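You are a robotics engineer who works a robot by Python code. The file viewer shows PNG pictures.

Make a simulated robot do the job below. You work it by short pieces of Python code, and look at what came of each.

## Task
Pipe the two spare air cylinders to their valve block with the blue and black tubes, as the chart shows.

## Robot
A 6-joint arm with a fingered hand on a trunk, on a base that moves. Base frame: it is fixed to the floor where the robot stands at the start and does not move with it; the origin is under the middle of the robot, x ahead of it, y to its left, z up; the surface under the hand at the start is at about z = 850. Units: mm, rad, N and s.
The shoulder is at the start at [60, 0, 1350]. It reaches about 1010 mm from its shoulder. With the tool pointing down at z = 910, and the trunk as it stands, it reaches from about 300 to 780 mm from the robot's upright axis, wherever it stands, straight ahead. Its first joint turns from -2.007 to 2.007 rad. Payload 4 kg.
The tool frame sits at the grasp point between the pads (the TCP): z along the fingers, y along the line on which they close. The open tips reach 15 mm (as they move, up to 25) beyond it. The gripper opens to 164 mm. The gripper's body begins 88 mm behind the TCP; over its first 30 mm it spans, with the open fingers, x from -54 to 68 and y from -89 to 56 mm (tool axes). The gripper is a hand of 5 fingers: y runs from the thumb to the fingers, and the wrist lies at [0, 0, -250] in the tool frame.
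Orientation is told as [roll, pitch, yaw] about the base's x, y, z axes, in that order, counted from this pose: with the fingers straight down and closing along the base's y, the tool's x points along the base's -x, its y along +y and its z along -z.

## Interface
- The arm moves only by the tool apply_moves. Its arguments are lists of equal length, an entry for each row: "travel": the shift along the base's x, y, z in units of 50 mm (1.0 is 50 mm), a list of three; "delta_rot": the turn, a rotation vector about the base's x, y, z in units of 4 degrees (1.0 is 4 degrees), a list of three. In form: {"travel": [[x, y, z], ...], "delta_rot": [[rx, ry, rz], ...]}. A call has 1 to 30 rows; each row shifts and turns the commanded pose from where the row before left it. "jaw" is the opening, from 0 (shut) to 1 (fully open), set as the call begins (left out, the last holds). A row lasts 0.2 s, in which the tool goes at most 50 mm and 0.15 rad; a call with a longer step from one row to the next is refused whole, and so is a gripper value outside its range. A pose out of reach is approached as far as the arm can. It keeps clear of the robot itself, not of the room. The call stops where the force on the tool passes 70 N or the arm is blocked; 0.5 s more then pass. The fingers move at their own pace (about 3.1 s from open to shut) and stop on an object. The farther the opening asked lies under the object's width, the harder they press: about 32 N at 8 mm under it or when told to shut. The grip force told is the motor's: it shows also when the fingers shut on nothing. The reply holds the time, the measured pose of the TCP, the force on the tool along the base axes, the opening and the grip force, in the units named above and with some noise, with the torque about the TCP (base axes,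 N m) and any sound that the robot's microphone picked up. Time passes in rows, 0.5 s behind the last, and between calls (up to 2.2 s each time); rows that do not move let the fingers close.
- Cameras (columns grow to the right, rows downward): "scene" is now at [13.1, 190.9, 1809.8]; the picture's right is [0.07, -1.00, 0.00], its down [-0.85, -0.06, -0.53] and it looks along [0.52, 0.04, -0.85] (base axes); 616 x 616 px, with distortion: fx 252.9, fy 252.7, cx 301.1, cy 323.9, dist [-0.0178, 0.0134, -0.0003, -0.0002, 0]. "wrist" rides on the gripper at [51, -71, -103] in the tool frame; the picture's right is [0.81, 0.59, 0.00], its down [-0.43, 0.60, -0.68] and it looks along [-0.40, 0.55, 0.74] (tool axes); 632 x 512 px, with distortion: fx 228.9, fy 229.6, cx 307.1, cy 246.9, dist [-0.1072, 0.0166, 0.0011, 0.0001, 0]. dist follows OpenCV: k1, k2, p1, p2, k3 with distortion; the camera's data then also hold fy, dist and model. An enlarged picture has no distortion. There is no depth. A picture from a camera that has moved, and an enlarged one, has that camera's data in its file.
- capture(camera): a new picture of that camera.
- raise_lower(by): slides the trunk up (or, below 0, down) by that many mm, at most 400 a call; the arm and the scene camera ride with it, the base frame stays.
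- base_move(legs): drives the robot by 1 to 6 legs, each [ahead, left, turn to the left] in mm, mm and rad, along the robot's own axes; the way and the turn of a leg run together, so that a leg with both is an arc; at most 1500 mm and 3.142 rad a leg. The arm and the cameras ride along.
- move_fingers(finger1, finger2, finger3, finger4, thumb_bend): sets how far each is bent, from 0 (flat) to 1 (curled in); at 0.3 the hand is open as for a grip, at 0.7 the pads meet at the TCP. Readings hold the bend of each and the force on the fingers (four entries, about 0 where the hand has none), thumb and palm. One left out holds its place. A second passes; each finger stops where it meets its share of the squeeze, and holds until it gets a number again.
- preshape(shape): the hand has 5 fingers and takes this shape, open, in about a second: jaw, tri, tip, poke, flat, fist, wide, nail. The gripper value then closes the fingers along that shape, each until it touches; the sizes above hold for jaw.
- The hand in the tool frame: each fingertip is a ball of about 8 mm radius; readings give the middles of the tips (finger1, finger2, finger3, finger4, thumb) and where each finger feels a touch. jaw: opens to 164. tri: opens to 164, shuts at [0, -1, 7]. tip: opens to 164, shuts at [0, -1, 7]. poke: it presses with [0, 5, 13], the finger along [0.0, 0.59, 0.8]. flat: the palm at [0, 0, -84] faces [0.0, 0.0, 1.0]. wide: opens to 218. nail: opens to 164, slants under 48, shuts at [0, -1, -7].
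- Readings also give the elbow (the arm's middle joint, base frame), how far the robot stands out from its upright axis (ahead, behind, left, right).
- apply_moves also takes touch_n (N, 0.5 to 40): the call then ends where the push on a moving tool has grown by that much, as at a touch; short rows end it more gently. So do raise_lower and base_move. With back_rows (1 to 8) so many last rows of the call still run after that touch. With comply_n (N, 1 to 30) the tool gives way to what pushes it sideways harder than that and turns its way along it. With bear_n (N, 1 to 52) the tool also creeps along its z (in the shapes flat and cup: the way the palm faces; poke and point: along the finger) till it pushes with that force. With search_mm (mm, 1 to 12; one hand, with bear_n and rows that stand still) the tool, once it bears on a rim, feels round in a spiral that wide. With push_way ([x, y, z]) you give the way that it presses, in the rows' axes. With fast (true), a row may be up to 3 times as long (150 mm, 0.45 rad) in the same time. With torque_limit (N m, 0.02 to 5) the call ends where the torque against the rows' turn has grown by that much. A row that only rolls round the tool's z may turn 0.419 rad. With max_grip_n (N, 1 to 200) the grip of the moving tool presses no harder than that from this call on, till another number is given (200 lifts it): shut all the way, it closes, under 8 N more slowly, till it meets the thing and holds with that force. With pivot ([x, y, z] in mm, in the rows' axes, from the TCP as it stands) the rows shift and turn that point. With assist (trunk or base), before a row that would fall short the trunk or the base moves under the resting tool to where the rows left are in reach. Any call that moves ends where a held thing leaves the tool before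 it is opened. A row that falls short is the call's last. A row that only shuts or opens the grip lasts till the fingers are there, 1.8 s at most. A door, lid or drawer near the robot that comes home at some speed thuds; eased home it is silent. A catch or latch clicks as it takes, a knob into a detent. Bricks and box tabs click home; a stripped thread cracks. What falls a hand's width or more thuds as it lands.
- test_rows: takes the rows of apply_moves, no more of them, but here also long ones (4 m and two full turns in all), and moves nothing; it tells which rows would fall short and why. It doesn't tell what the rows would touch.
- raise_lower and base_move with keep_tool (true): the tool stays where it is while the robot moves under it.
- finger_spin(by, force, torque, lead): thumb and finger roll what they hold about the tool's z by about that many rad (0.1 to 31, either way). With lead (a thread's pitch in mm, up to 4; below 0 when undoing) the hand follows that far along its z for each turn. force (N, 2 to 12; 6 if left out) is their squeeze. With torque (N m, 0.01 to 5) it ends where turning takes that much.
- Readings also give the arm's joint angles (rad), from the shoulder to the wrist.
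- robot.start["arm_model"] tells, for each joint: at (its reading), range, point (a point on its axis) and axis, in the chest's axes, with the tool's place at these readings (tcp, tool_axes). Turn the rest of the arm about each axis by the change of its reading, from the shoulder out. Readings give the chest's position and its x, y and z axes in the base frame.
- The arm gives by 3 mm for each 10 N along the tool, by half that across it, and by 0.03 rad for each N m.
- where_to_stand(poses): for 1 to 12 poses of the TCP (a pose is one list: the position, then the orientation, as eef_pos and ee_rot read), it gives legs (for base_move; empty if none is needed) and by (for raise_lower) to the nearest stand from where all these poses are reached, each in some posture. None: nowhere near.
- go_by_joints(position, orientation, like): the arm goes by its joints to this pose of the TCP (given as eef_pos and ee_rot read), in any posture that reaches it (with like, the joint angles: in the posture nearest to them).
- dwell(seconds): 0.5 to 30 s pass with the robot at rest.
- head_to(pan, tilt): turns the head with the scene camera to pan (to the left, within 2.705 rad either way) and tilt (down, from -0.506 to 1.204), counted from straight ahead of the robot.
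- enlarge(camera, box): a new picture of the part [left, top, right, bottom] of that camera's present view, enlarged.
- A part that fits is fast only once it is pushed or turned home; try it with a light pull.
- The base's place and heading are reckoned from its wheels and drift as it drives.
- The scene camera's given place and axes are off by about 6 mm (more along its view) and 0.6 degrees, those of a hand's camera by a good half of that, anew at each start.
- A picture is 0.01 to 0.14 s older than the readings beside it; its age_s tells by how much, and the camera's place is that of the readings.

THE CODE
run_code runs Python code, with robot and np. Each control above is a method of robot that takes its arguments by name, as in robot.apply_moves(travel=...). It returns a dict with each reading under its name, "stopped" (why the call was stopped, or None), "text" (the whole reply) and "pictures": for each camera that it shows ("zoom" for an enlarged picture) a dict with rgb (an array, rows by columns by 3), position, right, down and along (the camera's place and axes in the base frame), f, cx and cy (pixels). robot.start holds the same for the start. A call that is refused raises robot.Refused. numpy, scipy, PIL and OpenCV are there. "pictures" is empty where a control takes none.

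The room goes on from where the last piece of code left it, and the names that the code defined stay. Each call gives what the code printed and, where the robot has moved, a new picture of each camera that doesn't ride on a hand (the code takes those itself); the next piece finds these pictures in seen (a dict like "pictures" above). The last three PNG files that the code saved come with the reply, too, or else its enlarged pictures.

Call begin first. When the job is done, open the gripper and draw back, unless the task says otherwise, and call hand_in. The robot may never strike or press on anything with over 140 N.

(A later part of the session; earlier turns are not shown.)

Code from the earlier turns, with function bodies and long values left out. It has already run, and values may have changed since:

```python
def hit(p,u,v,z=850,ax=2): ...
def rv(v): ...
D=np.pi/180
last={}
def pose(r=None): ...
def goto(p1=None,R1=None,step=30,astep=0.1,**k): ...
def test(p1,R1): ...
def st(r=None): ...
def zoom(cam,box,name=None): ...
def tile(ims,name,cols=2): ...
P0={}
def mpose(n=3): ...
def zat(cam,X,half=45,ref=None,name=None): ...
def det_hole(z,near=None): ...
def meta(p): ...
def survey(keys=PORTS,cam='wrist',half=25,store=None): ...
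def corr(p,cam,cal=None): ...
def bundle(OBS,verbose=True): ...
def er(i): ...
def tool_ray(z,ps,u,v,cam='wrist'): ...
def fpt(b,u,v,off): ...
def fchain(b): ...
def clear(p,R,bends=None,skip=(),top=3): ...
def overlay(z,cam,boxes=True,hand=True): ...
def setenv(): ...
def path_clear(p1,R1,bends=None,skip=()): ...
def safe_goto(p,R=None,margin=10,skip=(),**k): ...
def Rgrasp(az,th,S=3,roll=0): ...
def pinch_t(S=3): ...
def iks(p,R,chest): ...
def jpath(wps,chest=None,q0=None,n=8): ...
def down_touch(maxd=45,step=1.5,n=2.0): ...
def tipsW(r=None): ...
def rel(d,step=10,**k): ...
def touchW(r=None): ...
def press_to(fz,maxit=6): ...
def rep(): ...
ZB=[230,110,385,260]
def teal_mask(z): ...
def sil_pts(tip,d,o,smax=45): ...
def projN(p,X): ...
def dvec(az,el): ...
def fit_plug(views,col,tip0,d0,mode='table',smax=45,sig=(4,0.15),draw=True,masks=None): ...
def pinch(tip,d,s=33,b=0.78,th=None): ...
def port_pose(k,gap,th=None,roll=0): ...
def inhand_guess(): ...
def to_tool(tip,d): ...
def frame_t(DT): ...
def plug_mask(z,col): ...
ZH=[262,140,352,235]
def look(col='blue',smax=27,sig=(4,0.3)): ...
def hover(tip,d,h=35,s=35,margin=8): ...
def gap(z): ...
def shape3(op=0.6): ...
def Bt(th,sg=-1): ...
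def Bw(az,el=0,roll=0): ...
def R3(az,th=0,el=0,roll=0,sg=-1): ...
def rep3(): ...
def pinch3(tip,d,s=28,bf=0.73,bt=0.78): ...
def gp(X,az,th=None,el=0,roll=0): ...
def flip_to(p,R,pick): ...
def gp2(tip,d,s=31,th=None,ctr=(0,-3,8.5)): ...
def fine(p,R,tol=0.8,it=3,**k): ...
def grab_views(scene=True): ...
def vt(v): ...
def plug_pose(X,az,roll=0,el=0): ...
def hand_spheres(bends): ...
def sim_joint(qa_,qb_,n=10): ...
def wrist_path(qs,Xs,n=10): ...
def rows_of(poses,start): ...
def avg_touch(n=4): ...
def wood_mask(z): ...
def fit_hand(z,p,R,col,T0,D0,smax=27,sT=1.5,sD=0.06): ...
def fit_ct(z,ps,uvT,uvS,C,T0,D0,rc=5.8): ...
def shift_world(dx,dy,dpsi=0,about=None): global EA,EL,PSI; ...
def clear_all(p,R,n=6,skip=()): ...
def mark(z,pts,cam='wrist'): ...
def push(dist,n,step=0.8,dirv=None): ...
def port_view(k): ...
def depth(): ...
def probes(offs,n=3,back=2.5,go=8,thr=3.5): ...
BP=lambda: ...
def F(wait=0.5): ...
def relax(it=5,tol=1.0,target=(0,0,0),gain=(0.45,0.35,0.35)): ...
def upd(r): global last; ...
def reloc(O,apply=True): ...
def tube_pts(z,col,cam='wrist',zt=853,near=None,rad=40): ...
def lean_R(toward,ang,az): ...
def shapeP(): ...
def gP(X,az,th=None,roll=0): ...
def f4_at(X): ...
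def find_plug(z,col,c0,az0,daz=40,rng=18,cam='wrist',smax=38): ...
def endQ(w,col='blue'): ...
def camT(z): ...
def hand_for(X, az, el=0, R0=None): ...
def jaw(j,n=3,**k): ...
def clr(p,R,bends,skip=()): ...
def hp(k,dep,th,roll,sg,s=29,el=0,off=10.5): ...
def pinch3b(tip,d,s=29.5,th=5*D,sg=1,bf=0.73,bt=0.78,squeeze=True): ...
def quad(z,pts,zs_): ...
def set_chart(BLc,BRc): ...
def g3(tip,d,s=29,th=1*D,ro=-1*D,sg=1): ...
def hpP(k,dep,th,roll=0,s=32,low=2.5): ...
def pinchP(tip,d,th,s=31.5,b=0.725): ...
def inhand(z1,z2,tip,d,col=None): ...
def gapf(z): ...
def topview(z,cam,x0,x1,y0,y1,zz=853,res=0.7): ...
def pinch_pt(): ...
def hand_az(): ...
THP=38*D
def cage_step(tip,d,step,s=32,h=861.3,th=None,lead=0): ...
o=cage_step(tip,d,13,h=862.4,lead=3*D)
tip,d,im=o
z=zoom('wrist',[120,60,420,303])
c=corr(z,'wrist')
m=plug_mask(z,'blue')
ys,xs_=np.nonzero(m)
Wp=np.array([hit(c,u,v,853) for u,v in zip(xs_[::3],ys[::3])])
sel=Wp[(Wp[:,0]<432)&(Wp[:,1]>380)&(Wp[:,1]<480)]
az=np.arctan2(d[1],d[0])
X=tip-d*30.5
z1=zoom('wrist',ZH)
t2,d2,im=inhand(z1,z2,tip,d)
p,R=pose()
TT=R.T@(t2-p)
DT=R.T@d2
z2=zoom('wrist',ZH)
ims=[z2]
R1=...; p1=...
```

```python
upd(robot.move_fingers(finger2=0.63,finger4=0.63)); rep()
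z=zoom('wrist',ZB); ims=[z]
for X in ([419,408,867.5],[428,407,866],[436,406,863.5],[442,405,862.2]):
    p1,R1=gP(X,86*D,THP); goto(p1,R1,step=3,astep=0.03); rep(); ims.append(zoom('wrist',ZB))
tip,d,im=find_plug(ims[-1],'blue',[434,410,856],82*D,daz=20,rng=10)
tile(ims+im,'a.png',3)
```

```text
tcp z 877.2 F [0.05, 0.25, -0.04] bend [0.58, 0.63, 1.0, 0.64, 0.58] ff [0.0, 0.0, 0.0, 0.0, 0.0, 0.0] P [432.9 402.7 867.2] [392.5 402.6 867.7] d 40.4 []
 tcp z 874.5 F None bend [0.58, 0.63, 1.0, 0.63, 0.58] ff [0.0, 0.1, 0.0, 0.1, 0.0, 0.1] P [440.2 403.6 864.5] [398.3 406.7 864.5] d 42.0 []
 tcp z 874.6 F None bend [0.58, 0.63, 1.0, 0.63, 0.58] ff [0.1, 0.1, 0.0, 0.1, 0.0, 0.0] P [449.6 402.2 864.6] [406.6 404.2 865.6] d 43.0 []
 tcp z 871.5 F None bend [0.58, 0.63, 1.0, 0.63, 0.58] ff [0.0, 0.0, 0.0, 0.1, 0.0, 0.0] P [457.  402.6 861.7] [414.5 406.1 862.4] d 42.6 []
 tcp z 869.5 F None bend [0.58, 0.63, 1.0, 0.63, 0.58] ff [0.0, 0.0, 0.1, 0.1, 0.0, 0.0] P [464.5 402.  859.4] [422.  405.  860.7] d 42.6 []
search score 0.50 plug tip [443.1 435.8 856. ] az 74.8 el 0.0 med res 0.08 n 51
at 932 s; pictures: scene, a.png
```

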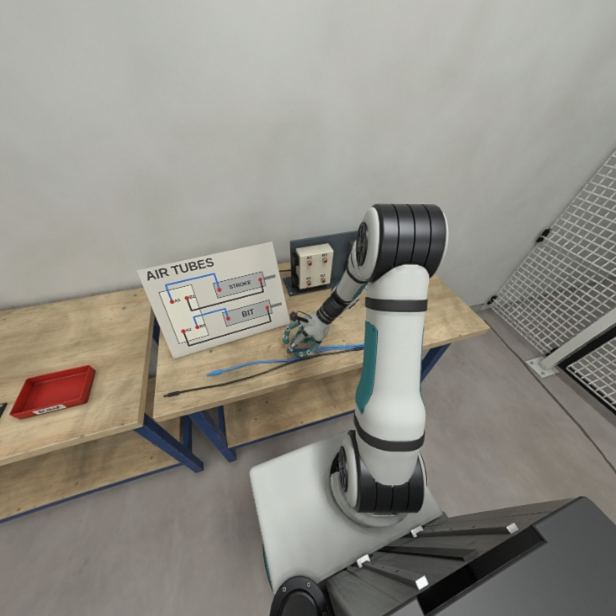

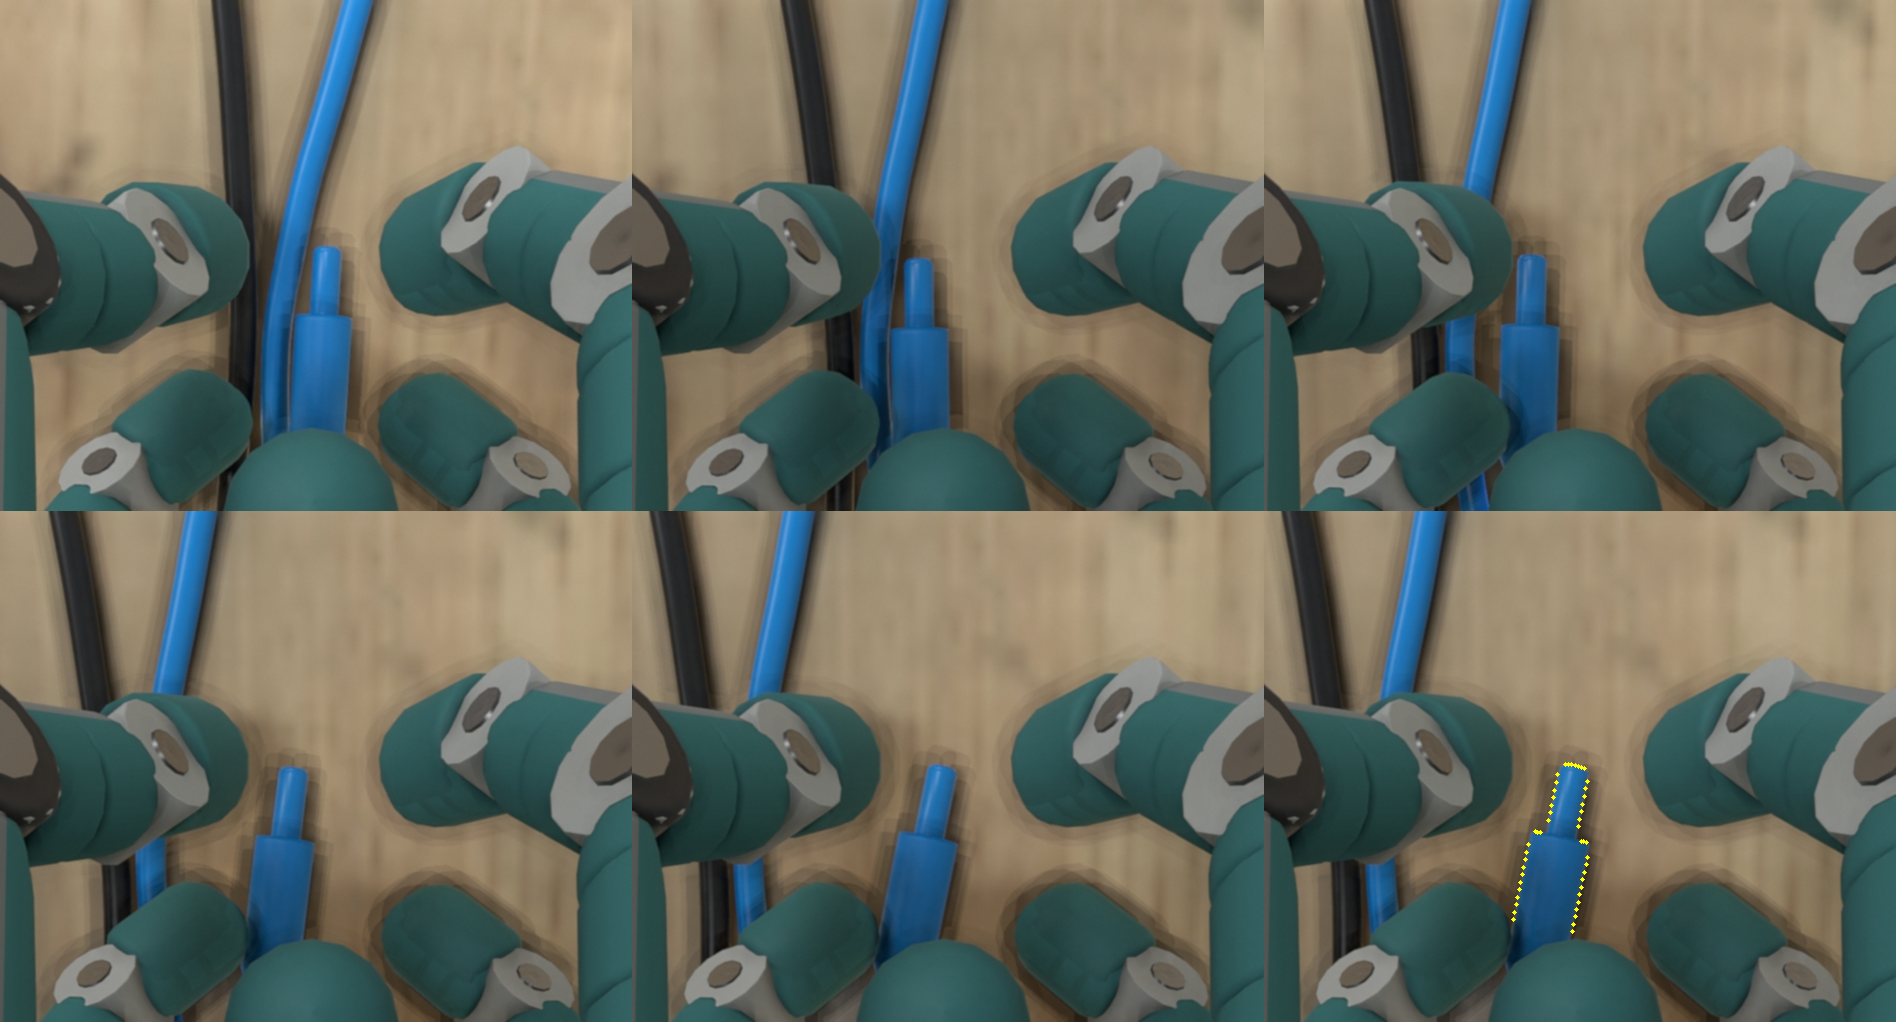

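```python
z=ims[-1]; c=corr(z,'wrist'); print('blue1',hit(c,751-632,890-511,853),hit(c,777-632,640-511,853),'black',hit(c,714-632,900-511,853),hit(c,688-632,650-511,853))
def seat_pads(nmin=0.5):
    for i in range(5):
        f=last['finger forces']
        if min(f[1],f[3])>nmin or max(f[1],f[3])>2.2: break
        rel([0,0,-0.5])
az=np.arctan2(d[1],d[0]); lf=np.array([-d[1],d[0],0]); X=tip-d*30.5-lf*3; X[2]=862; p1,R1=gP(X,az+2*D,THP); goto(p1,R1,step=3,astep=0.05)
upd(robot.move_fingers(finger2=0.66,finger4=0.66))
z=zoom('wrist',ZB); tip,d,im=find_plug(z,'blue',tip-d*27-lf*2,az,daz=15,rng=7)
az=np.arctan2(d[1],d[0]); X=tip-d*30.5; X[2]=862; p1,R1=gP(X,az,THP); goto(p1,R1,step=3,astep=0.05)
upd(robot.move_fingers(finger2=0.67,finger4=0.67)); down_touch(5,0.35,1.2); rep(); seat_pads(); rep()
upd(robot.move_fingers(finger2=0.722,finger4=0.722)); rep()
z1=zoom('wrist',ZH); print(gapf(z1))
tile([im[0],z1],'a.png',2)
```

```text
blue1 [402.7 414.5 853. ] [412.1 463.1 853. ] black [395. 413. 853.] [394.3 462.4 853. ]
search score 0.35 plug tip [443.9 435.4 856. ] az 73.8 el 0.0 med res 0.09 n 49
 tcp z 866.7 F None bend [0.58, 0.67, 1.0, 0.67, 0.58] ff [0.0, 1.0, 0.1, 0.2, 0.0, 0.0] P [447.  400.7 859.2] [422.  408.5 858.9] d 26.2 [None, array([445.8, 404.2, 849.6]), None, None, None]
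 tcp z 865.9 F None bend [0.58, 0.67, 1.0, 0.67, 0.58] ff [0.1, 2.5, 0.0, 0.5, 0.1, 0.0] P [447.7 402.1 858.1] [422.  407.5 857.7] d 26.3 [None, array([445.4, 404.9, 848.5]), None, array([425.8, 409.6, 847.5]), None]
 tcp z 868.4 F [-0.61, -0.72, 2.84] bend [0.58, 0.67, 1.0, 0.68, 0.58] ff [0.0, 6.1, 0.1, 6.4, 0.1, 0.0] P [445.8 401.8 860.3] [425.5 409.1 861.8] d 21.6 [None, array([441.3, 402.9, 858.4]), None, array([430.4, 407.2, 859.3]), None]
52.0
at 940 s; pictures: scene, a.png
```

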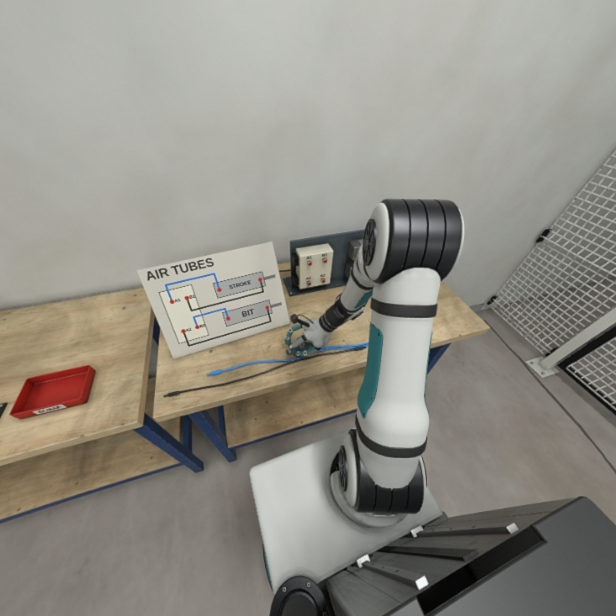

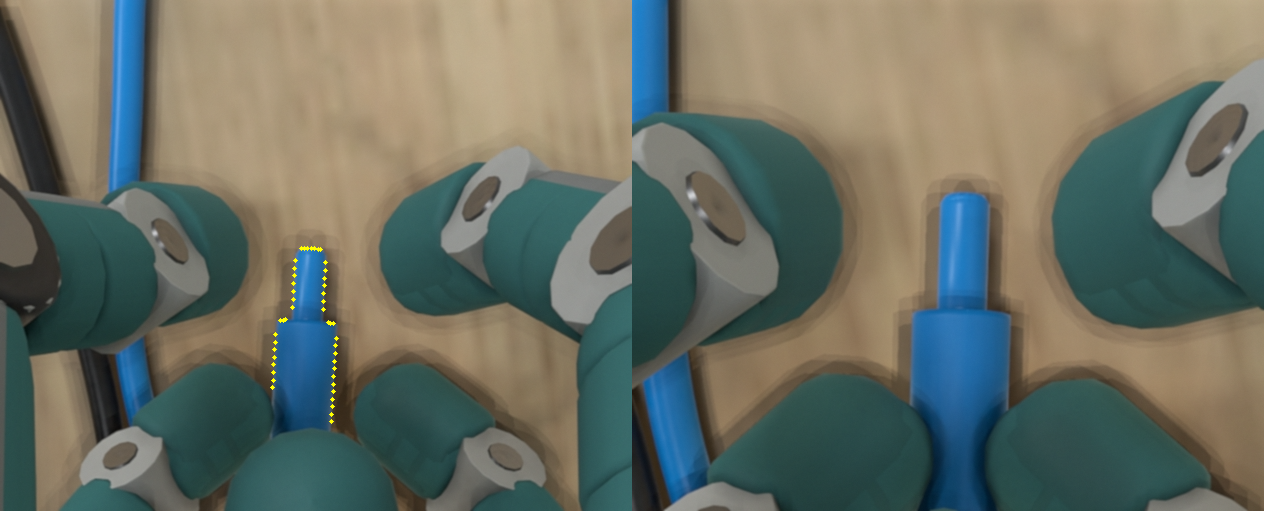

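```python
t1,d1,im1=fit_plug([(z1,'wrist')],'blue',tip,d,mode='table',smax=30); p,R=pose(); TT=R.T@(t1-p); DT=R.T@d1
rel([0,0,14],4); z2=zoom('wrist',ZH); print(gapf(z2)); ims=[z2]
p1,R1=hand_for(np.array([399.0,410,868])+dvec(89*D,0)*30,89*D); goto(p1,R1,step=6,astep=0.05); rep(); z3=zoom('wrist',ZH); print(gapf(z3),pose()[0]+pose()[1]@(TT-DT*30)); ims.append(z3)
if gapf(z3)>12:
    r=down_touch(14,0.7,7); print(r['stopped'],r['contact_force']); rep(); z4=zoom('wrist',ZH); print(gapf(z4)); ims.append(z4)
ims.append(zoom('wrist',ZB))
tile(ims,'a.png',2)
```

```text
plug tip [446.2 436.6 856. ] az 72.5 el -0.0 med res 0.11 n 41
50.0
 tcp z 881.9 F None bend [0.58, 0.67, 1.0, 0.68, 0.58] ff [0.1, 4.9, 0.1, 4.9, 0.0, 0.1] P [407.4 406.8 873.1] [385.3 407.3 874.5] d 22.1 [None, array([401.6, 407.3, 871.6]), None, array([391. , 408.2, 871.3]), None]
52.0 [397.4 410.9 869.5]
stopped in row 20: the force on the tool changed by as much as was asked; the commanded pose now lies on the row's line, as far along as the tool got [0.9, -1.1, 2.1]
 tcp z 868.6 F None bend [0.58, 0.67, 1.0, 0.69, 0.58] ff [0.0, 3.9, 0.0, 4.9, 0.1, 0.0] P [407.8 405.9 861. ] [386.1 407.4 861.4] d 21.8 [None, array([401.8, 406.8, 858.7]), None, array([391.6, 406.2, 860. ]), None]
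54.0
at 947 s; pictures: scene, a.png
```

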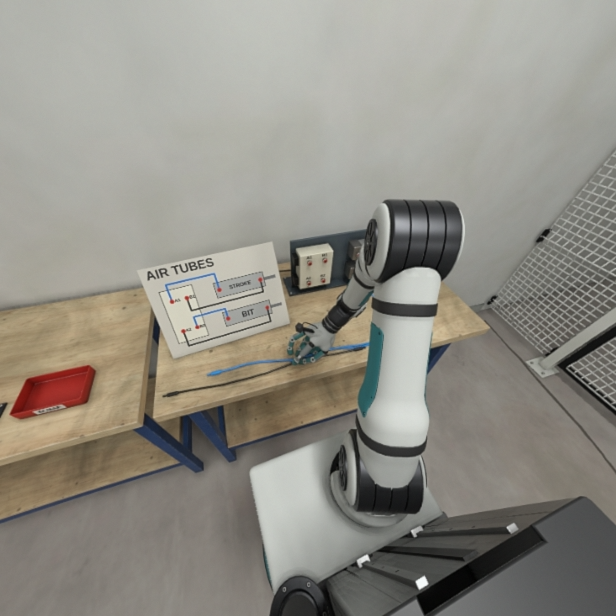

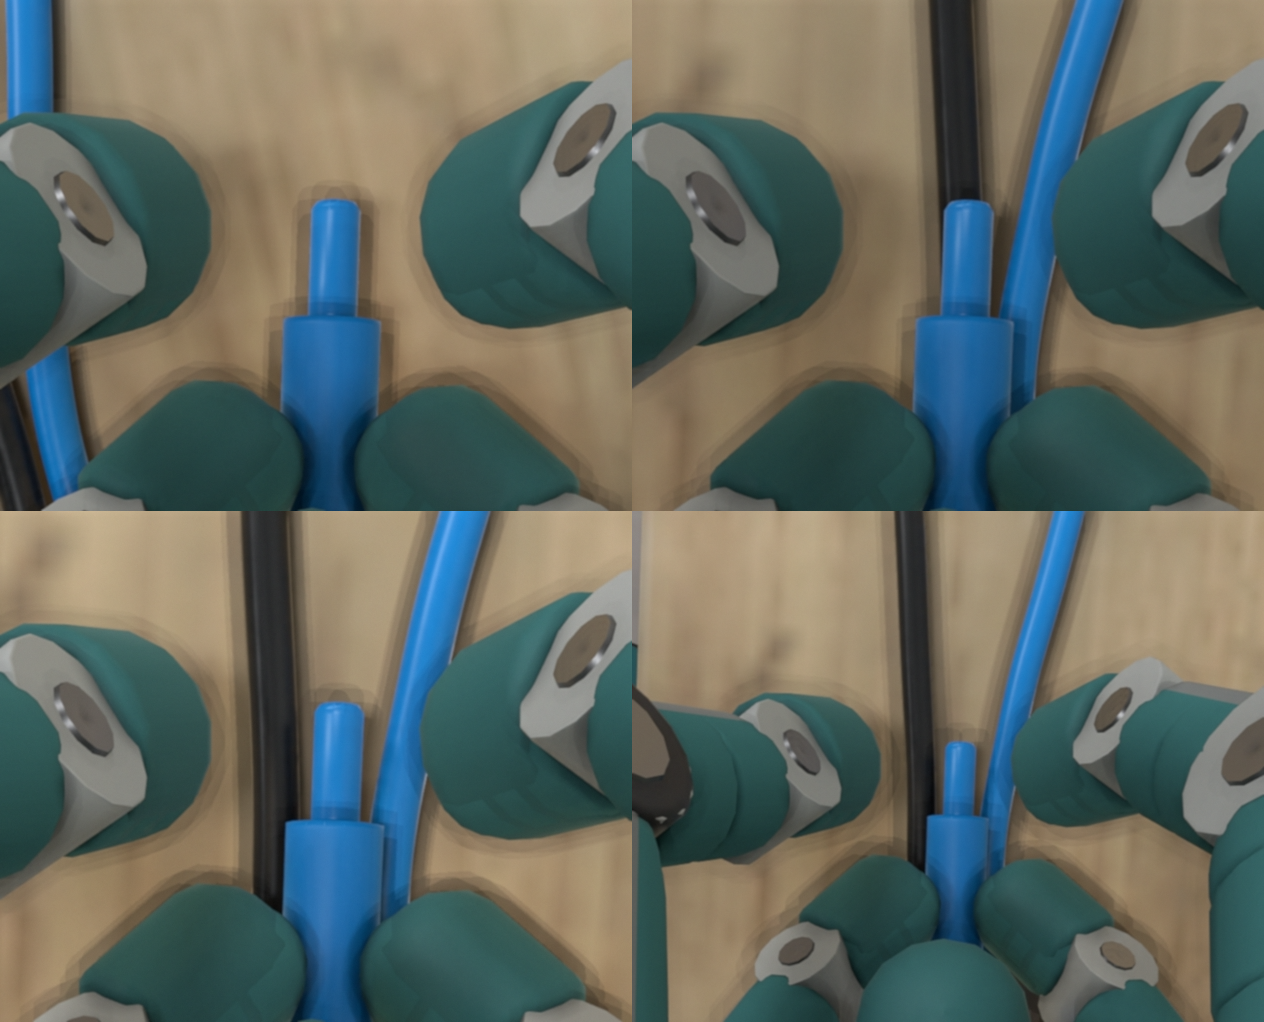

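```python
w=robot.capture(camera='wrist')['pictures']['wrist']; z=zoom('wrist',[20,20,320,263])
tv=topview(z,'wrist',300,440,380,560,zz=850,res=0.3)
p,R=pose(); Xp=p+R@(TT-DT*30); print(Xp,last['joint angles'])
def hand_roll(X,az,roll,el=0,s=30,R0=None):
    R=pose()[1] if R0 is None else R0; dw=R@DT; a=np.arctan2(dw[1],dw[0]); e=np.arcsin(dw[2])
    Rn=rv(dvec(az,el)*roll)@Bw(az,el)@Bw(a,e).T@R; return np.array(X)-Rn@(TT-DT*s),Rn
ch=(np.array(last['chest position']),np.array(last['chest axes']).T)
for ro in (0,-20,-30):
    p1,R1=hand_roll([337,410,858],89*D,ro*D); T=np.array(last['fingertips'])@R1.T+p1
    print(ro,T[1],T[3],np.round(iks(p1,R1,ch),2).tolist()[:2],test(p1,R1)[:150])
tile([w,tv],'a.png',2)
```

```text
[397.3 409.2 856.2] [0.391, 0.475, 0.0, 2.15, 0.77, 0.967, -0.042]
0 [347.5 406.7 862.8] [325.8 408.2 863.2] [[0.45, 0.38, 2.33, 0.77, 0.92, -0.13]] every row is in reach
fingertips at the last pose, as now bent (base frame): [[354.0, 429.0, 882.0], [347.0, 407.0, 864.0], [334.0, 391.0, 921.0], [32
-20 [345.2 406.7 866.1] [324.6 408.2 859.1] [[0.55, 0.32, 2.51, 1.13, 0.82, -0.73], [0.55, 0.32, 2.51, -2.01, -0.82, 2.41]] every row is in reach
fingertips at the last pose, as now bent (base frame): [[345.0, 429.0, 886.0], [345.0, 408.0, 867.0], [313.0, 392.0, 916.0], [32
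-30 [343.7 406.8 867.4] [324.6 408.2 856.9] [] would fall short: row 2 (row 2: joint 3 at its end (1 is at the shoulder); short by 4.0 mm and 0.035 rad; the last pose is in reach with the trunk mov
at 947 s; pictures: scene, a.png
```

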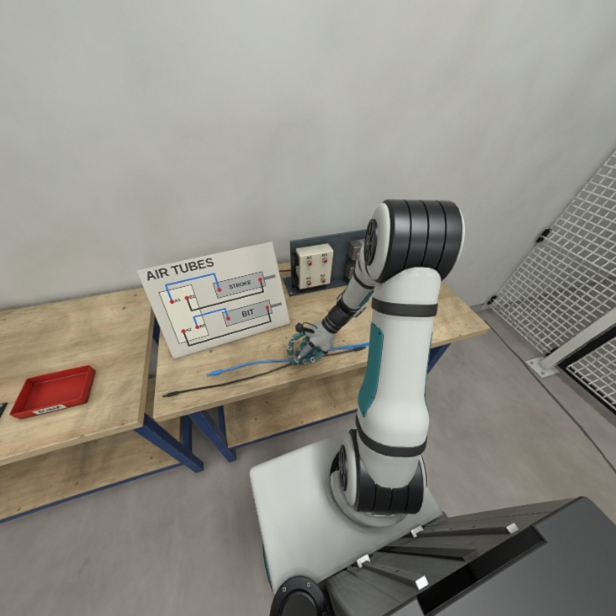

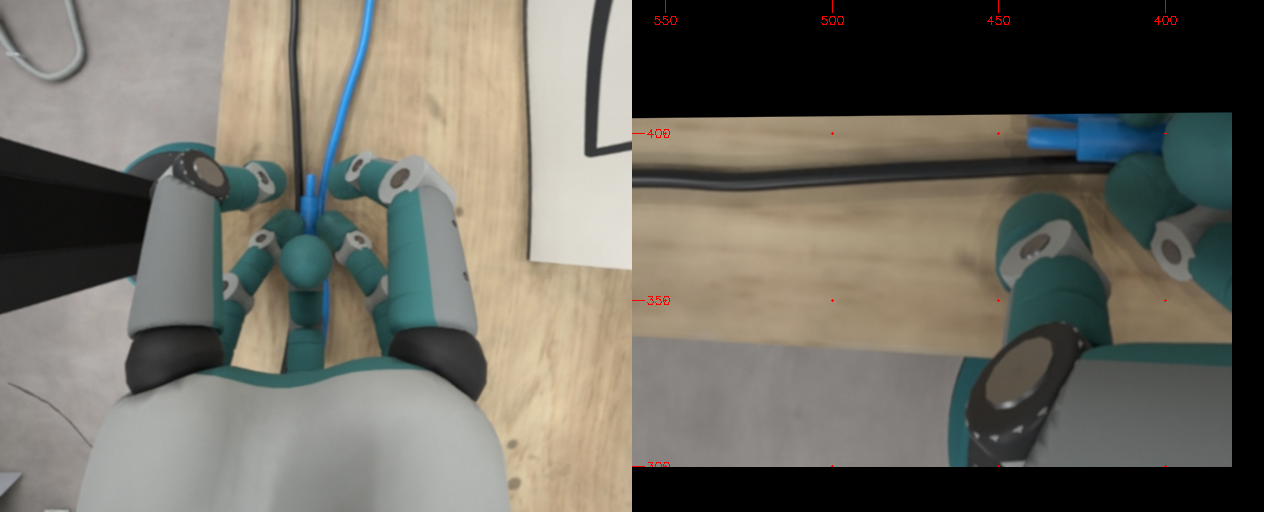

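```python
rel([0,0,6],2); z=zoom('wrist',ZH); print(gapf(z)); ims=[z]
r=upd(robot.raise_lower(by=90,keep_tool=True)); print(r['stopped'],last['eef_pos'],last['chest position']); rep(); z=zoom('wrist',ZH); print(gapf(z)); ims.append(z)
p1,R1=hand_roll([331.5,405,858],92*D,-27*D); print(test(p1,R1)[:100])
Rbase=pose()[1].copy()
if gapf(z)>44:
    rel([0,0,14],4)
    p1,R1=hand_roll([368,408,877],96*D,-10*D,R0=Rbase); goto(p1,R1,step=6,astep=0.04); rep(); z=zoom('wrist',ZH); print(gapf(z)); ims.append(z)
ims.append(zoom('wrist',ZB))
tile(ims,'a.png',2)
```

```text
49.9
None [394.1, 401.9, 874.5] [-60.2, 411.1, 1192.6]
 tcp z 874.5 F None bend [0.58, 0.67, 1.0, 0.69, 0.58] ff [0.0, 4.7, 0.0, 4.6, 0.0, 0.1] P [406.6 404.5 865.5] [385.9 405.6 867.4] d 20.8 [None, array([400.9, 404.9, 864. ]), None, array([390.6, 404.9, 864.7]), None]
49.0
every row is in reach
fingertips at the last pose, as now bent (base frame): [[336.0, 425.0, 886.0],
 tcp z 886.7 F None bend [0.58, 0.67, 1.0, 0.69, 0.58] ff [0.1, 4.3, 0.1, 4.4, 0.0, 0.0] P [379.  405.4 880. ] [358.4 404.1 878.2] d 20.8 [None, array([374. , 405.2, 876.7]), None, array([363.6, 404.7, 875.9]), None]
49.0
at 953 s; pictures: scene, a.png
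```

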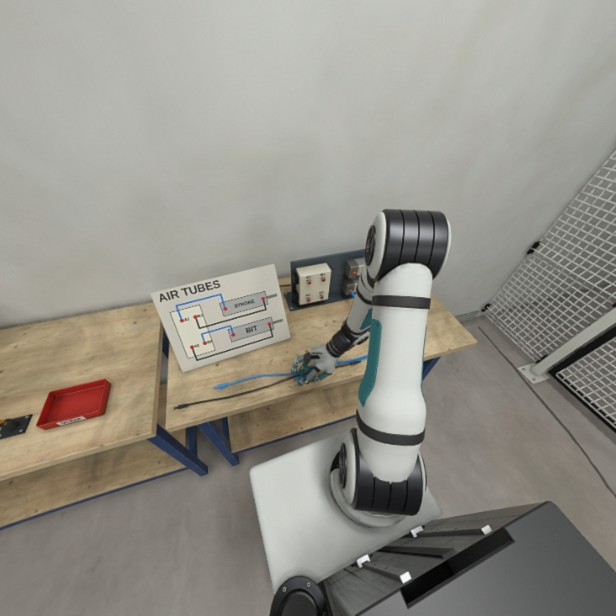

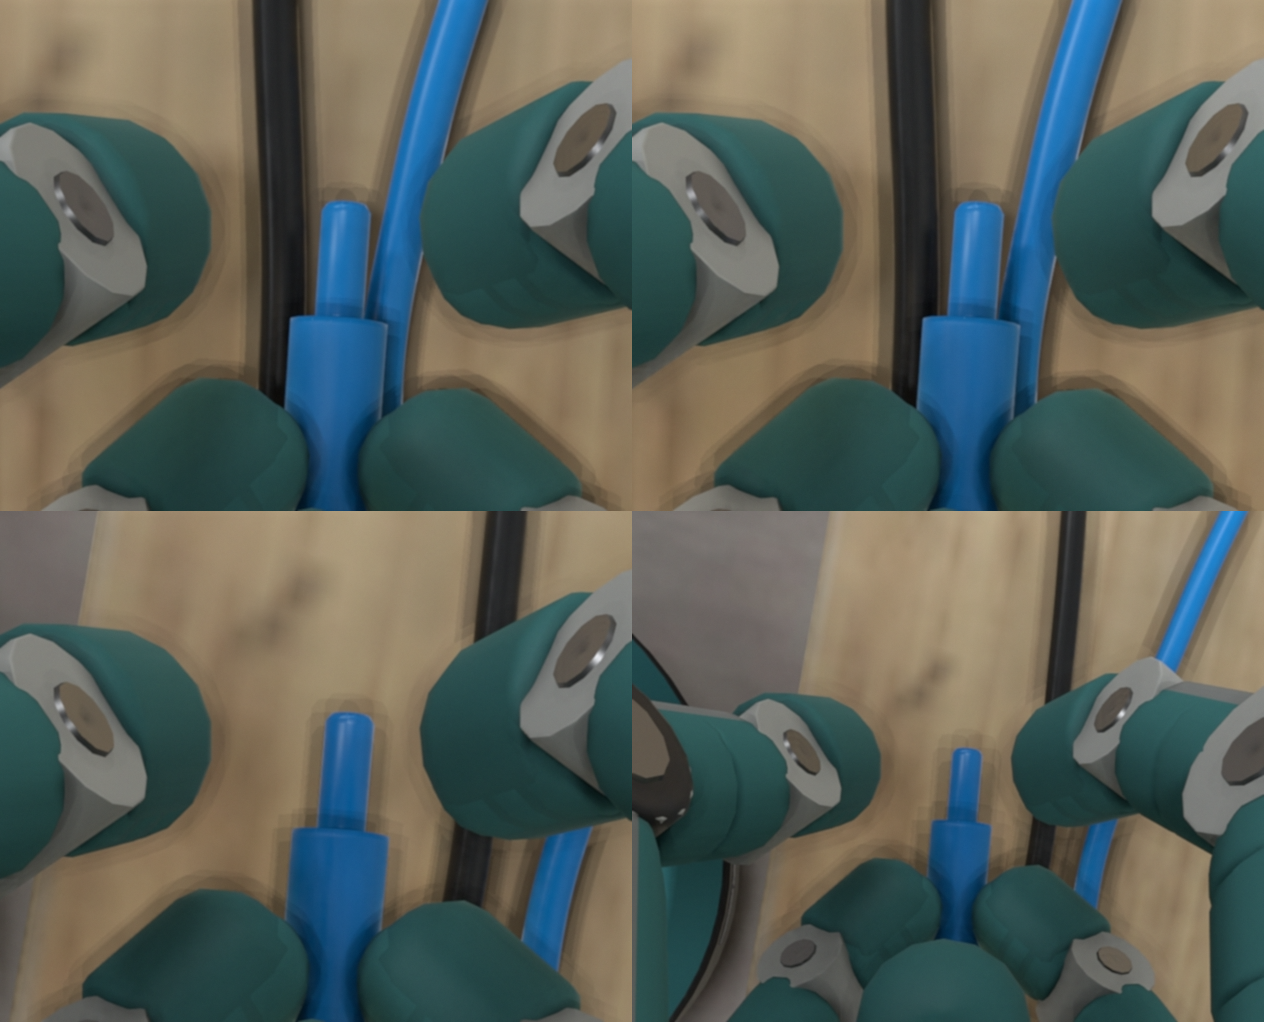

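```python
zb=ims[-1]; c=corr(zb,'wrist'); E1=hit(c,829-632,515-511,850); E2=hit(c,806-632,680-511,850); E3=hit(c,762-632,940-511,850); print(E1,E2,E3)
p,R=pose(); t_,d_,im=fit_plug([(ims[-2],'wrist')],'blue',p+R@TT,R@DT,mode='hand',smax=28,sig=(1.0,0.03)); print(p+R@TT,R@DT); TT=R.T@(t_-p); DT=R.T@d_
A_=np.polyfit([E1[1],E2[1],E3[1]],[E1[0],E2[0],E3[0]],1); xe=np.polyval(A_,403); print(A_,xe)
p1,R1=hand_roll([xe+1.0,403,864],90*D,-31*D,R0=Rbase); t=test(p1,R1); print(t[:100])
if t.startswith('every'):
    goto(p1,R1,step=6,astep=0.04); rep(); z=zoom('wrist',ZH); print(gapf(z)); p,R=pose(); print(p+R@(TT-DT*30),R@DT)
tile([z,zoom('wrist',ZB)],'a.png',2)
```

```text
[334.8 486.2 850. ] [333.8 451.1 850. ] [330.5 393.2 850. ]
plug tip [367.1 436.4 874.7] az 93.1 el 2.8 med res 0.04 n 43
[366.2 438.1 874.8] [-0.1  1.  -0. ]
[  0.  312.4] 331.1437700582398
every row is in reach
fingertips at the last pose, as now bent (base frame): [[333.0, 426.0, 895.0],
 tcp z 878.5 F None bend [0.58, 0.67, 1.0, 0.69, 0.58] ff [0.0, 4.1, 0.1, 4.3, 0.0, 0.0] P [338.1 402.  877. ] [319.4 401.7 867.9] d 20.8 [None, array([334.4, 402.4, 871.8]), None, array([325.1, 401.5, 867.7]), None]
48.9
[331.1 403.3 867. ] [ 0.  1. -0.]
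at 956 s; pictures: scene, a.png
```

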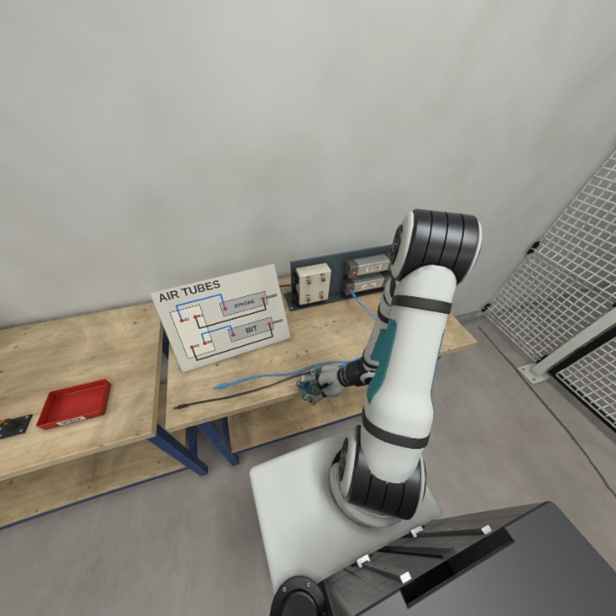

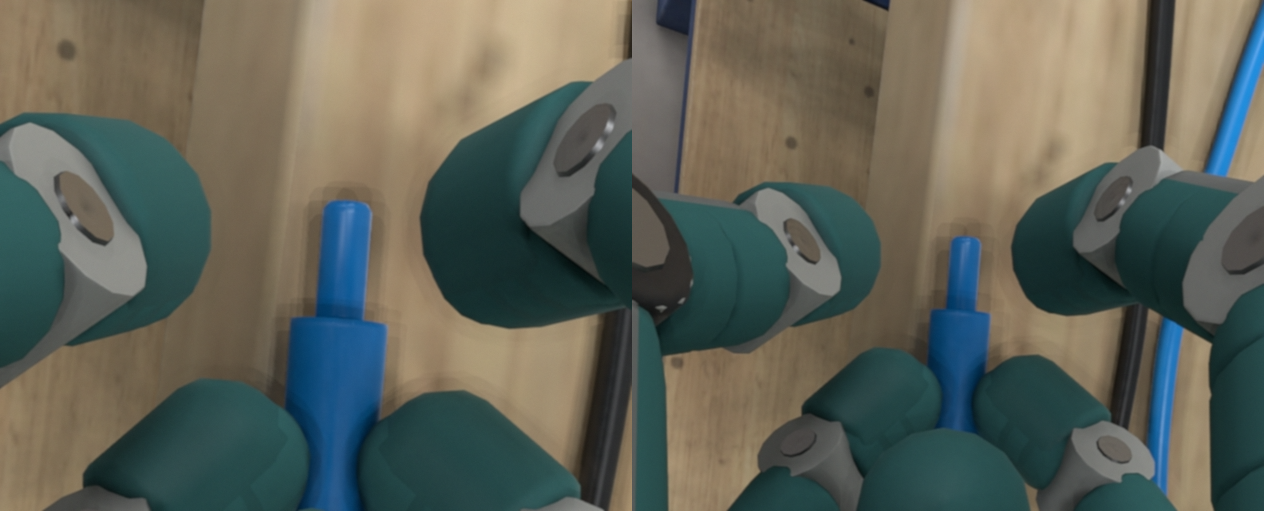

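```python
rel([2,0,-5],2); p,R=pose(); print(p+R@(TT-DT*30))
r=down_touch(14,0.6,9); print(r['stopped'],r['contact_force']); rep(); z=zoom('wrist',ZH); print(gapf(z)); p,R=pose(); print(p+R@(TT-DT*30))
tile([z,zoom('wrist',ZB)],'a.png',2)
```

```text
[333.6 404.6 860.4]
stopped in row 22: the force on the tool changed by as much as was asked; the commanded pose now lies on the row's line, as far along as the tool got [0.1, -0.2, 4.1]
 tcp z 863.7 F None bend [0.58, 0.65, 1.0, 0.71, 0.58] ff [0.0, 6.7, 0.0, 4.8, 0.0, 0.1] P [341.1 402.  864.4] [320.9 401.6 855.7] d 22.0 [None, array([337.3, 402.9, 859.9]), None, array([327.4, 401.2, 855.9]), None]
49.2
[332.5 402.4 852.3]
at 962 s; pictures: scene, a.png
```

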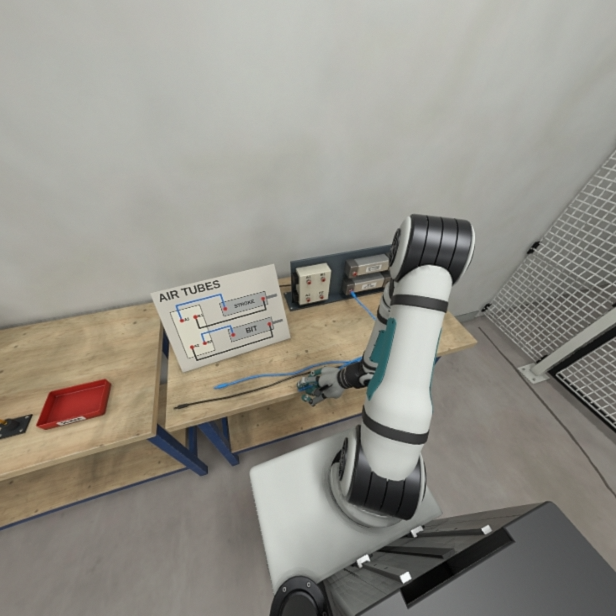

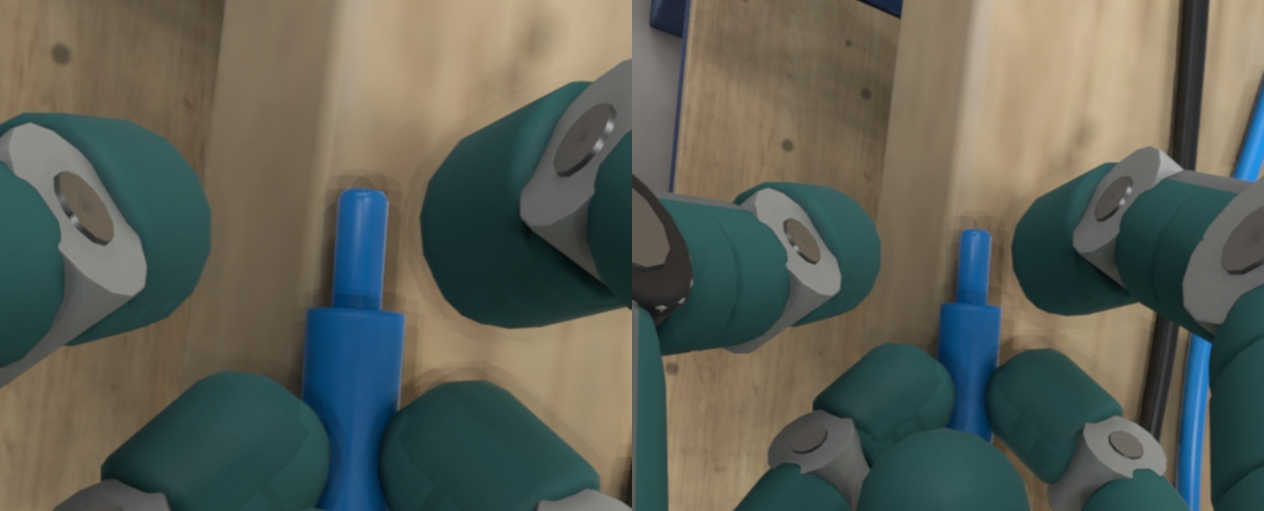

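```python
p,R=pose(); t_,d_,im=fit_plug([(z,'wrist')],'blue',p+R@TT+[2,0,3],R@DT,mode='table',smax=28)
upd(robot.move_fingers(finger2=0.645,finger4=0.668)); rep(); z=zoom('wrist',ZH)
t_,d_,im=fit_plug([(z,'wrist')],'blue',t_,d_,mode='table',smax=34); ims=[im[0]]
Xa=t_-d_*30; upv=rv(d_*-31*D)@np.array([0,0,1.]); T=tipsW(); mid=0.5*(T[1]+T[3]); print('axis',Xa,'mid',mid,'depth',(mid-Xa)@upv)
mv=-upv*((mid-Xa)@upv+0.8); print(mv)
if np.linalg.norm(mv)<8:
    r=upd(robot.apply_moves(travel=[list(mv/8/50)]*8,delta_rot=[[0,0,0]]*8,touch_n=2.0)); print(r['stopped']); rep()
    z=zoom('wrist',ZH); t_,d_,im=fit_plug([(z,'wrist')],'blue',t_,d_,mode='table',smax=34); ims.append(im[0])
    Xa=t_-d_*30; T=tipsW(); mid=0.5*(T[1]+T[3]); print('axis',Xa,'mid',mid,'depth',(mid-Xa)@upv,'side',(mid-Xa)@np.cross(upv,d_))
tile(ims,'a.png',2)
```

```text
plug tip [333.8 433.5 856. ] az 91.0 el 0.0 med res 0.05 n 41
 tcp z 862.1 F [-0.03, -0.26, 1.33] bend [0.58, 0.63, 1.0, 0.66, 0.58] ff [0.1, 0.1, 0.1, 0.0, 0.1, 0.1] P [345.8 401.3 864.2] [315.3 398.5 846.8] d 35.2 []
plug tip [330.4 434.3 856. ] az 97.0 el 0.0 med res 0.09 n 52
axis [334.1 404.5 856. ] mid [330.5 399.9 855.5] depth 1.6322778825162385
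[ 1.2  0.2 -2.1]
None
 tcp z 861.1 F None bend [0.58, 0.64, 1.0, 0.66, 0.58] ff [0.0, 0.0, 0.0, 0.1, 0.1, 0.0] P [348.5 398.3 863.5] [318.5 396.7 845.8] d 34.8 []
plug tip [332.1 435.1 856. ] az 97.5 el 0.0 med res 0.05 n 53
axis [336.  405.3 856. ] mid [333.5 397.5 854.7] depth 0.6218540187993711 side 3.7158530229804434
at 964 s; pictures: scene, a.png
```

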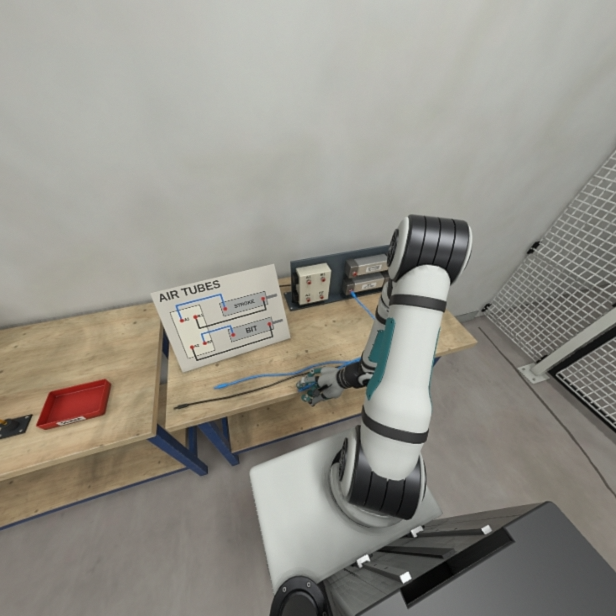

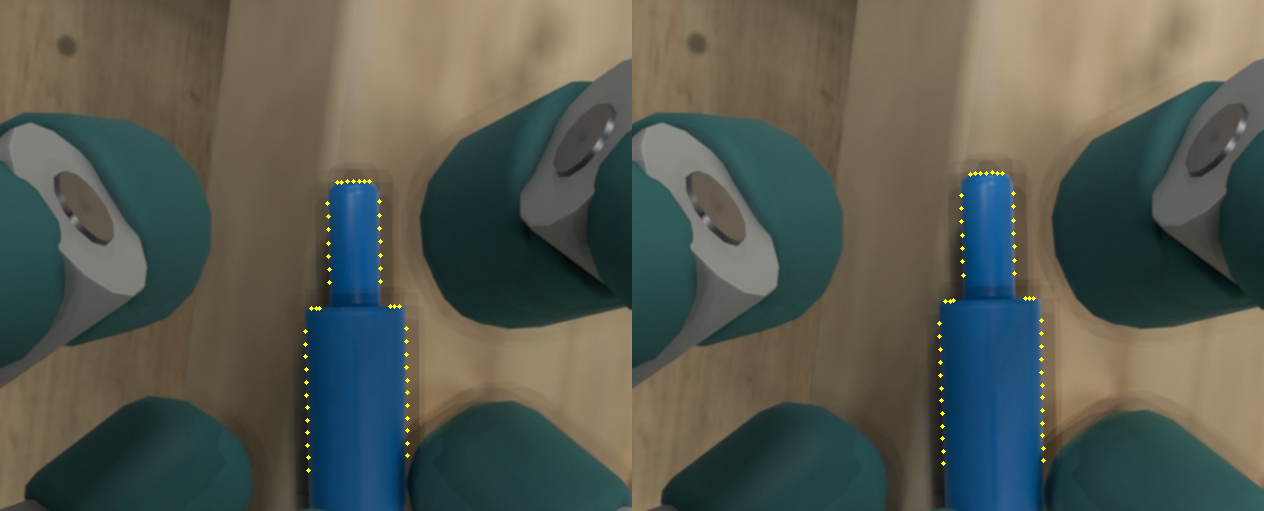

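```python
rel([0,4.5,-0.9],1.5); rep()
upd(robot.move_fingers(finger2=0.662,finger4=0.668)); rep(); z0=zoom('wrist',ZH)
t_,d_,im=fit_plug([(z0,'wrist')],'blue',t_,d_,mode='table',smax=32)
Xa=t_-d_*30; T=tipsW(); mid=0.5*(T[1]+T[3]); print('axis',Xa,'mid',mid,'depth',(mid-Xa)@upv,'side',(mid-Xa)@np.cross(upv,d_))
upd(robot.move_fingers(finger2=0.75,finger4=0.75)); rep(); z1=zoom('wrist',ZH); print(gapf(z1))
rel(upv*12,3); rep(); z2=zoom('wrist',ZH); print(gapf(z2))
tile([im[0],z1,z2],'a.png',3)
```

```text
tcp z 859.8 F None bend [0.58, 0.64, 1.0, 0.66, 0.58] ff [0.0, 0.1, 0.0, 0.0, 0.1, 0.0] P [349.  403.9 862.1] [319.  402.3 844.5] d 34.8 []
 tcp z 859.8 F [0.18, 0.11, -0.03] bend [0.58, 0.66, 1.0, 0.66, 0.58] ff [0.0, 0.2, 0.0, 0.0, 0.0, 0.0] P [345.8 404.7 860.7] [319.  402.2 844.5] d 31.4 []
plug tip [328.1 434.6 856. ] az 98.5 el 0.0 med res 0.08 n 47
axis [332.5 404.9 856. ] mid [332.4 403.5 852.6] depth -2.77685915476397 side 2.02413078097696
 tcp z 859.7 F [0.08, 0.06, 0.21] bend [0.58, 0.69, 1.0, 0.69, 0.58] ff [0.0, 8.4, 0.1, 8.1, 0.0, 0.1] P [340.4 406.  860.5] [321.8 405.2 849.7] d 21.5 [None, array([334.4, 406. , 858.5]), None, array([324.6, 405.1, 854.6]), None]
98.0
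 tcp z 869.7 F None bend [0.58, 0.69, 1.0, 0.69, 0.58] ff [0.1, 8.5, 0.0, 8.2, 0.1, 0.0] P [332.4 404.3 870.5] [313.8 403.5 859.7] d 21.5 [None, array([326.9, 404.9, 868.5]), None, array([316.8, 403.7, 864.2]), None]
99.0
at 968 s; pictures: scene, a.png
```

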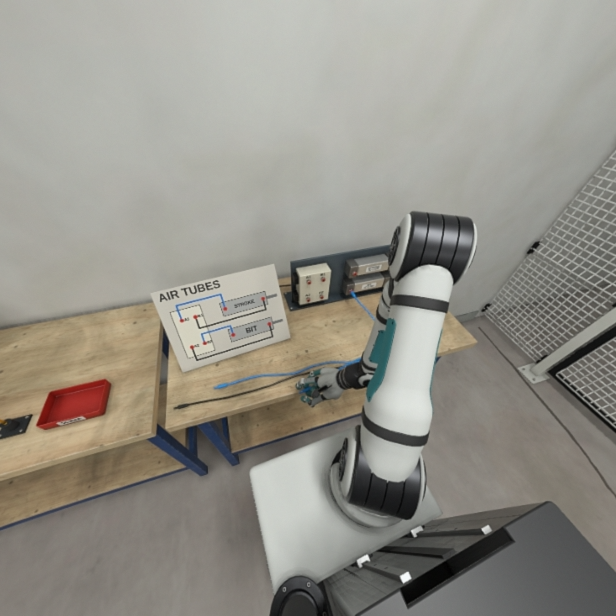

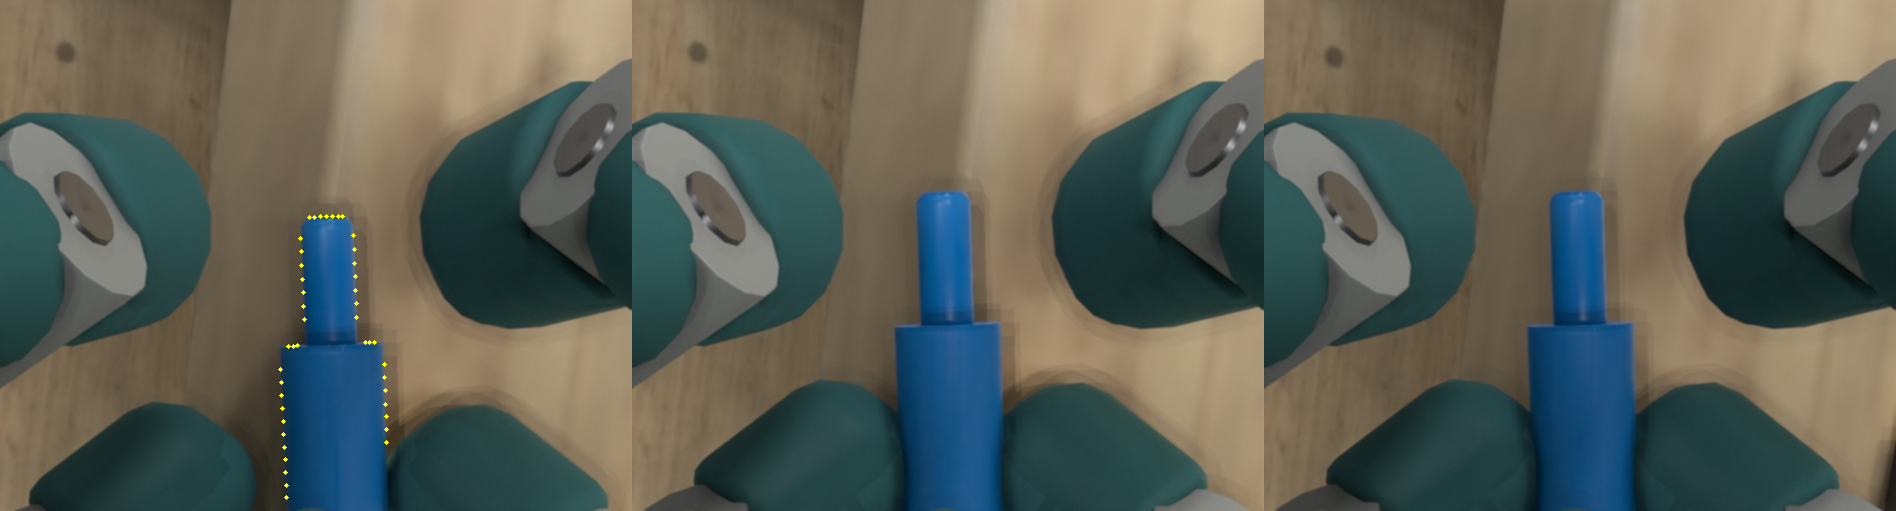

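```python
p,R=pose(); Tt=touchW(); mid=0.5*(Tt[1]+Tt[3]); 
t_,d_,im=fit_plug([(z2,'wrist')],'blue',mid+dvec(97*D,0)*31,dvec(97*D,0),mode='hand',smax=34,sig=(3,0.1)); TT=R.T@(t_-p); DT=R.T@d_; print(TT,DT,'s',(t_-mid)@d_,'mid off',(mid-t_)+d_*((t_-mid)@d_))
def P_pose(X,az,roll=0,el=0):
    # hand pose that puts the held plug's tip at X, with the pinch axis level (plus roll)
    u=np.array([0,0,-1.]); u=u-DT*(u@DT); u/=np.linalg.norm(u)
    R=Bw(az,el,roll)@np.array([DT,np.cross(u,DT),u]); return np.array(X,float)-R@TT,R
print('theta',np.arcsin(DT[2])/D)
for X,a,ro in (([345,435,895],92,-15),([440,425,905],70,0),([530,350,915],35,0)):
    r=safe_goto(*P_pose(X,a*D,ro*D),margin=10,skip=('table',),step=10,astep=0.06); rep(); z=zoom('wrist',ZH); print(gapf(z))
    if r is None or r['stopped']: break
p,R=pose(); zs=zat('scene',p+R@(TT-DT*20),16)
for by in (0,-90,60):
    ch=(np.array(last['chest position'])+[0,0,by],np.array(last['chest axes']).T); print(by,np.round(iks(*P_pose(P0['B2'],PSI),ch),2).tolist())
tile([z,zs,zat('scene',[500,200,880],80)],'a.png',3)
```

```text
plug tip [319.9 434.6 867.9] az 97.8 el 0.2 med res 0.04 n 42
[ 16.7 -19.9  20.4] [ 0.5 -0.7  0.5] s 30.325158095431544 mid off [-2.2 -0.3 -1.5]
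theta 31.157181707588197
 tcp z 899.4 F None bend [0.58, 0.69, 1.0, 0.69, 0.58] ff [0.1, 8.5, 0.0, 8.1, 0.0, 0.0] P [354.6 404.  896.3] [333.7 404.9 891.5] d 21.5 [None, array([348.3, 404.3, 896.3]), None, array([338. , 404.4, 895. ]), None]
99.0
 tcp z 909.2 F None bend [0.58, 0.69, 1.0, 0.7, 0.58] ff [0.1, 8.4, 0.0, 8.1, 0.0, 0.1] P [437.8 392.4 903. ] [418.1 401.1 903.8] d 21.5 [None, array([432. , 395.2, 904.5]), None, array([423.3, 399.4, 905.8]), None]
100.0
 tcp z 917.9 F None bend [0.58, 0.69, 1.0, 0.7, 0.58] ff [0.0, 8.3, 0.1, 8.1, 0.0, 0.0] P [508.2 325.6 911.7] [497.4 344.8 913.4] d 22.1 [None, array([505.6, 330.7, 912.8]), None, array([499.8, 339.6, 914.9]), None]
101.7
0 [[0.36, 0.71, 1.75, -2.36, -0.21, -1.61], [0.36, 0.71, 1.76, 0.79, 0.21, 1.53]]
-90 [[0.36, 0.54, 1.76, -2.69, -0.35, -1.26], [0.36, 0.54, 1.76, 0.45, 0.35, 1.88]]
60 [[0.36, 0.84, 1.72, -1.93, -0.16, -2.04], [0.36, 0.84, 1.72, 1.21, 0.16, 1.1]]
at 975 s; pictures: scene, a.png
```

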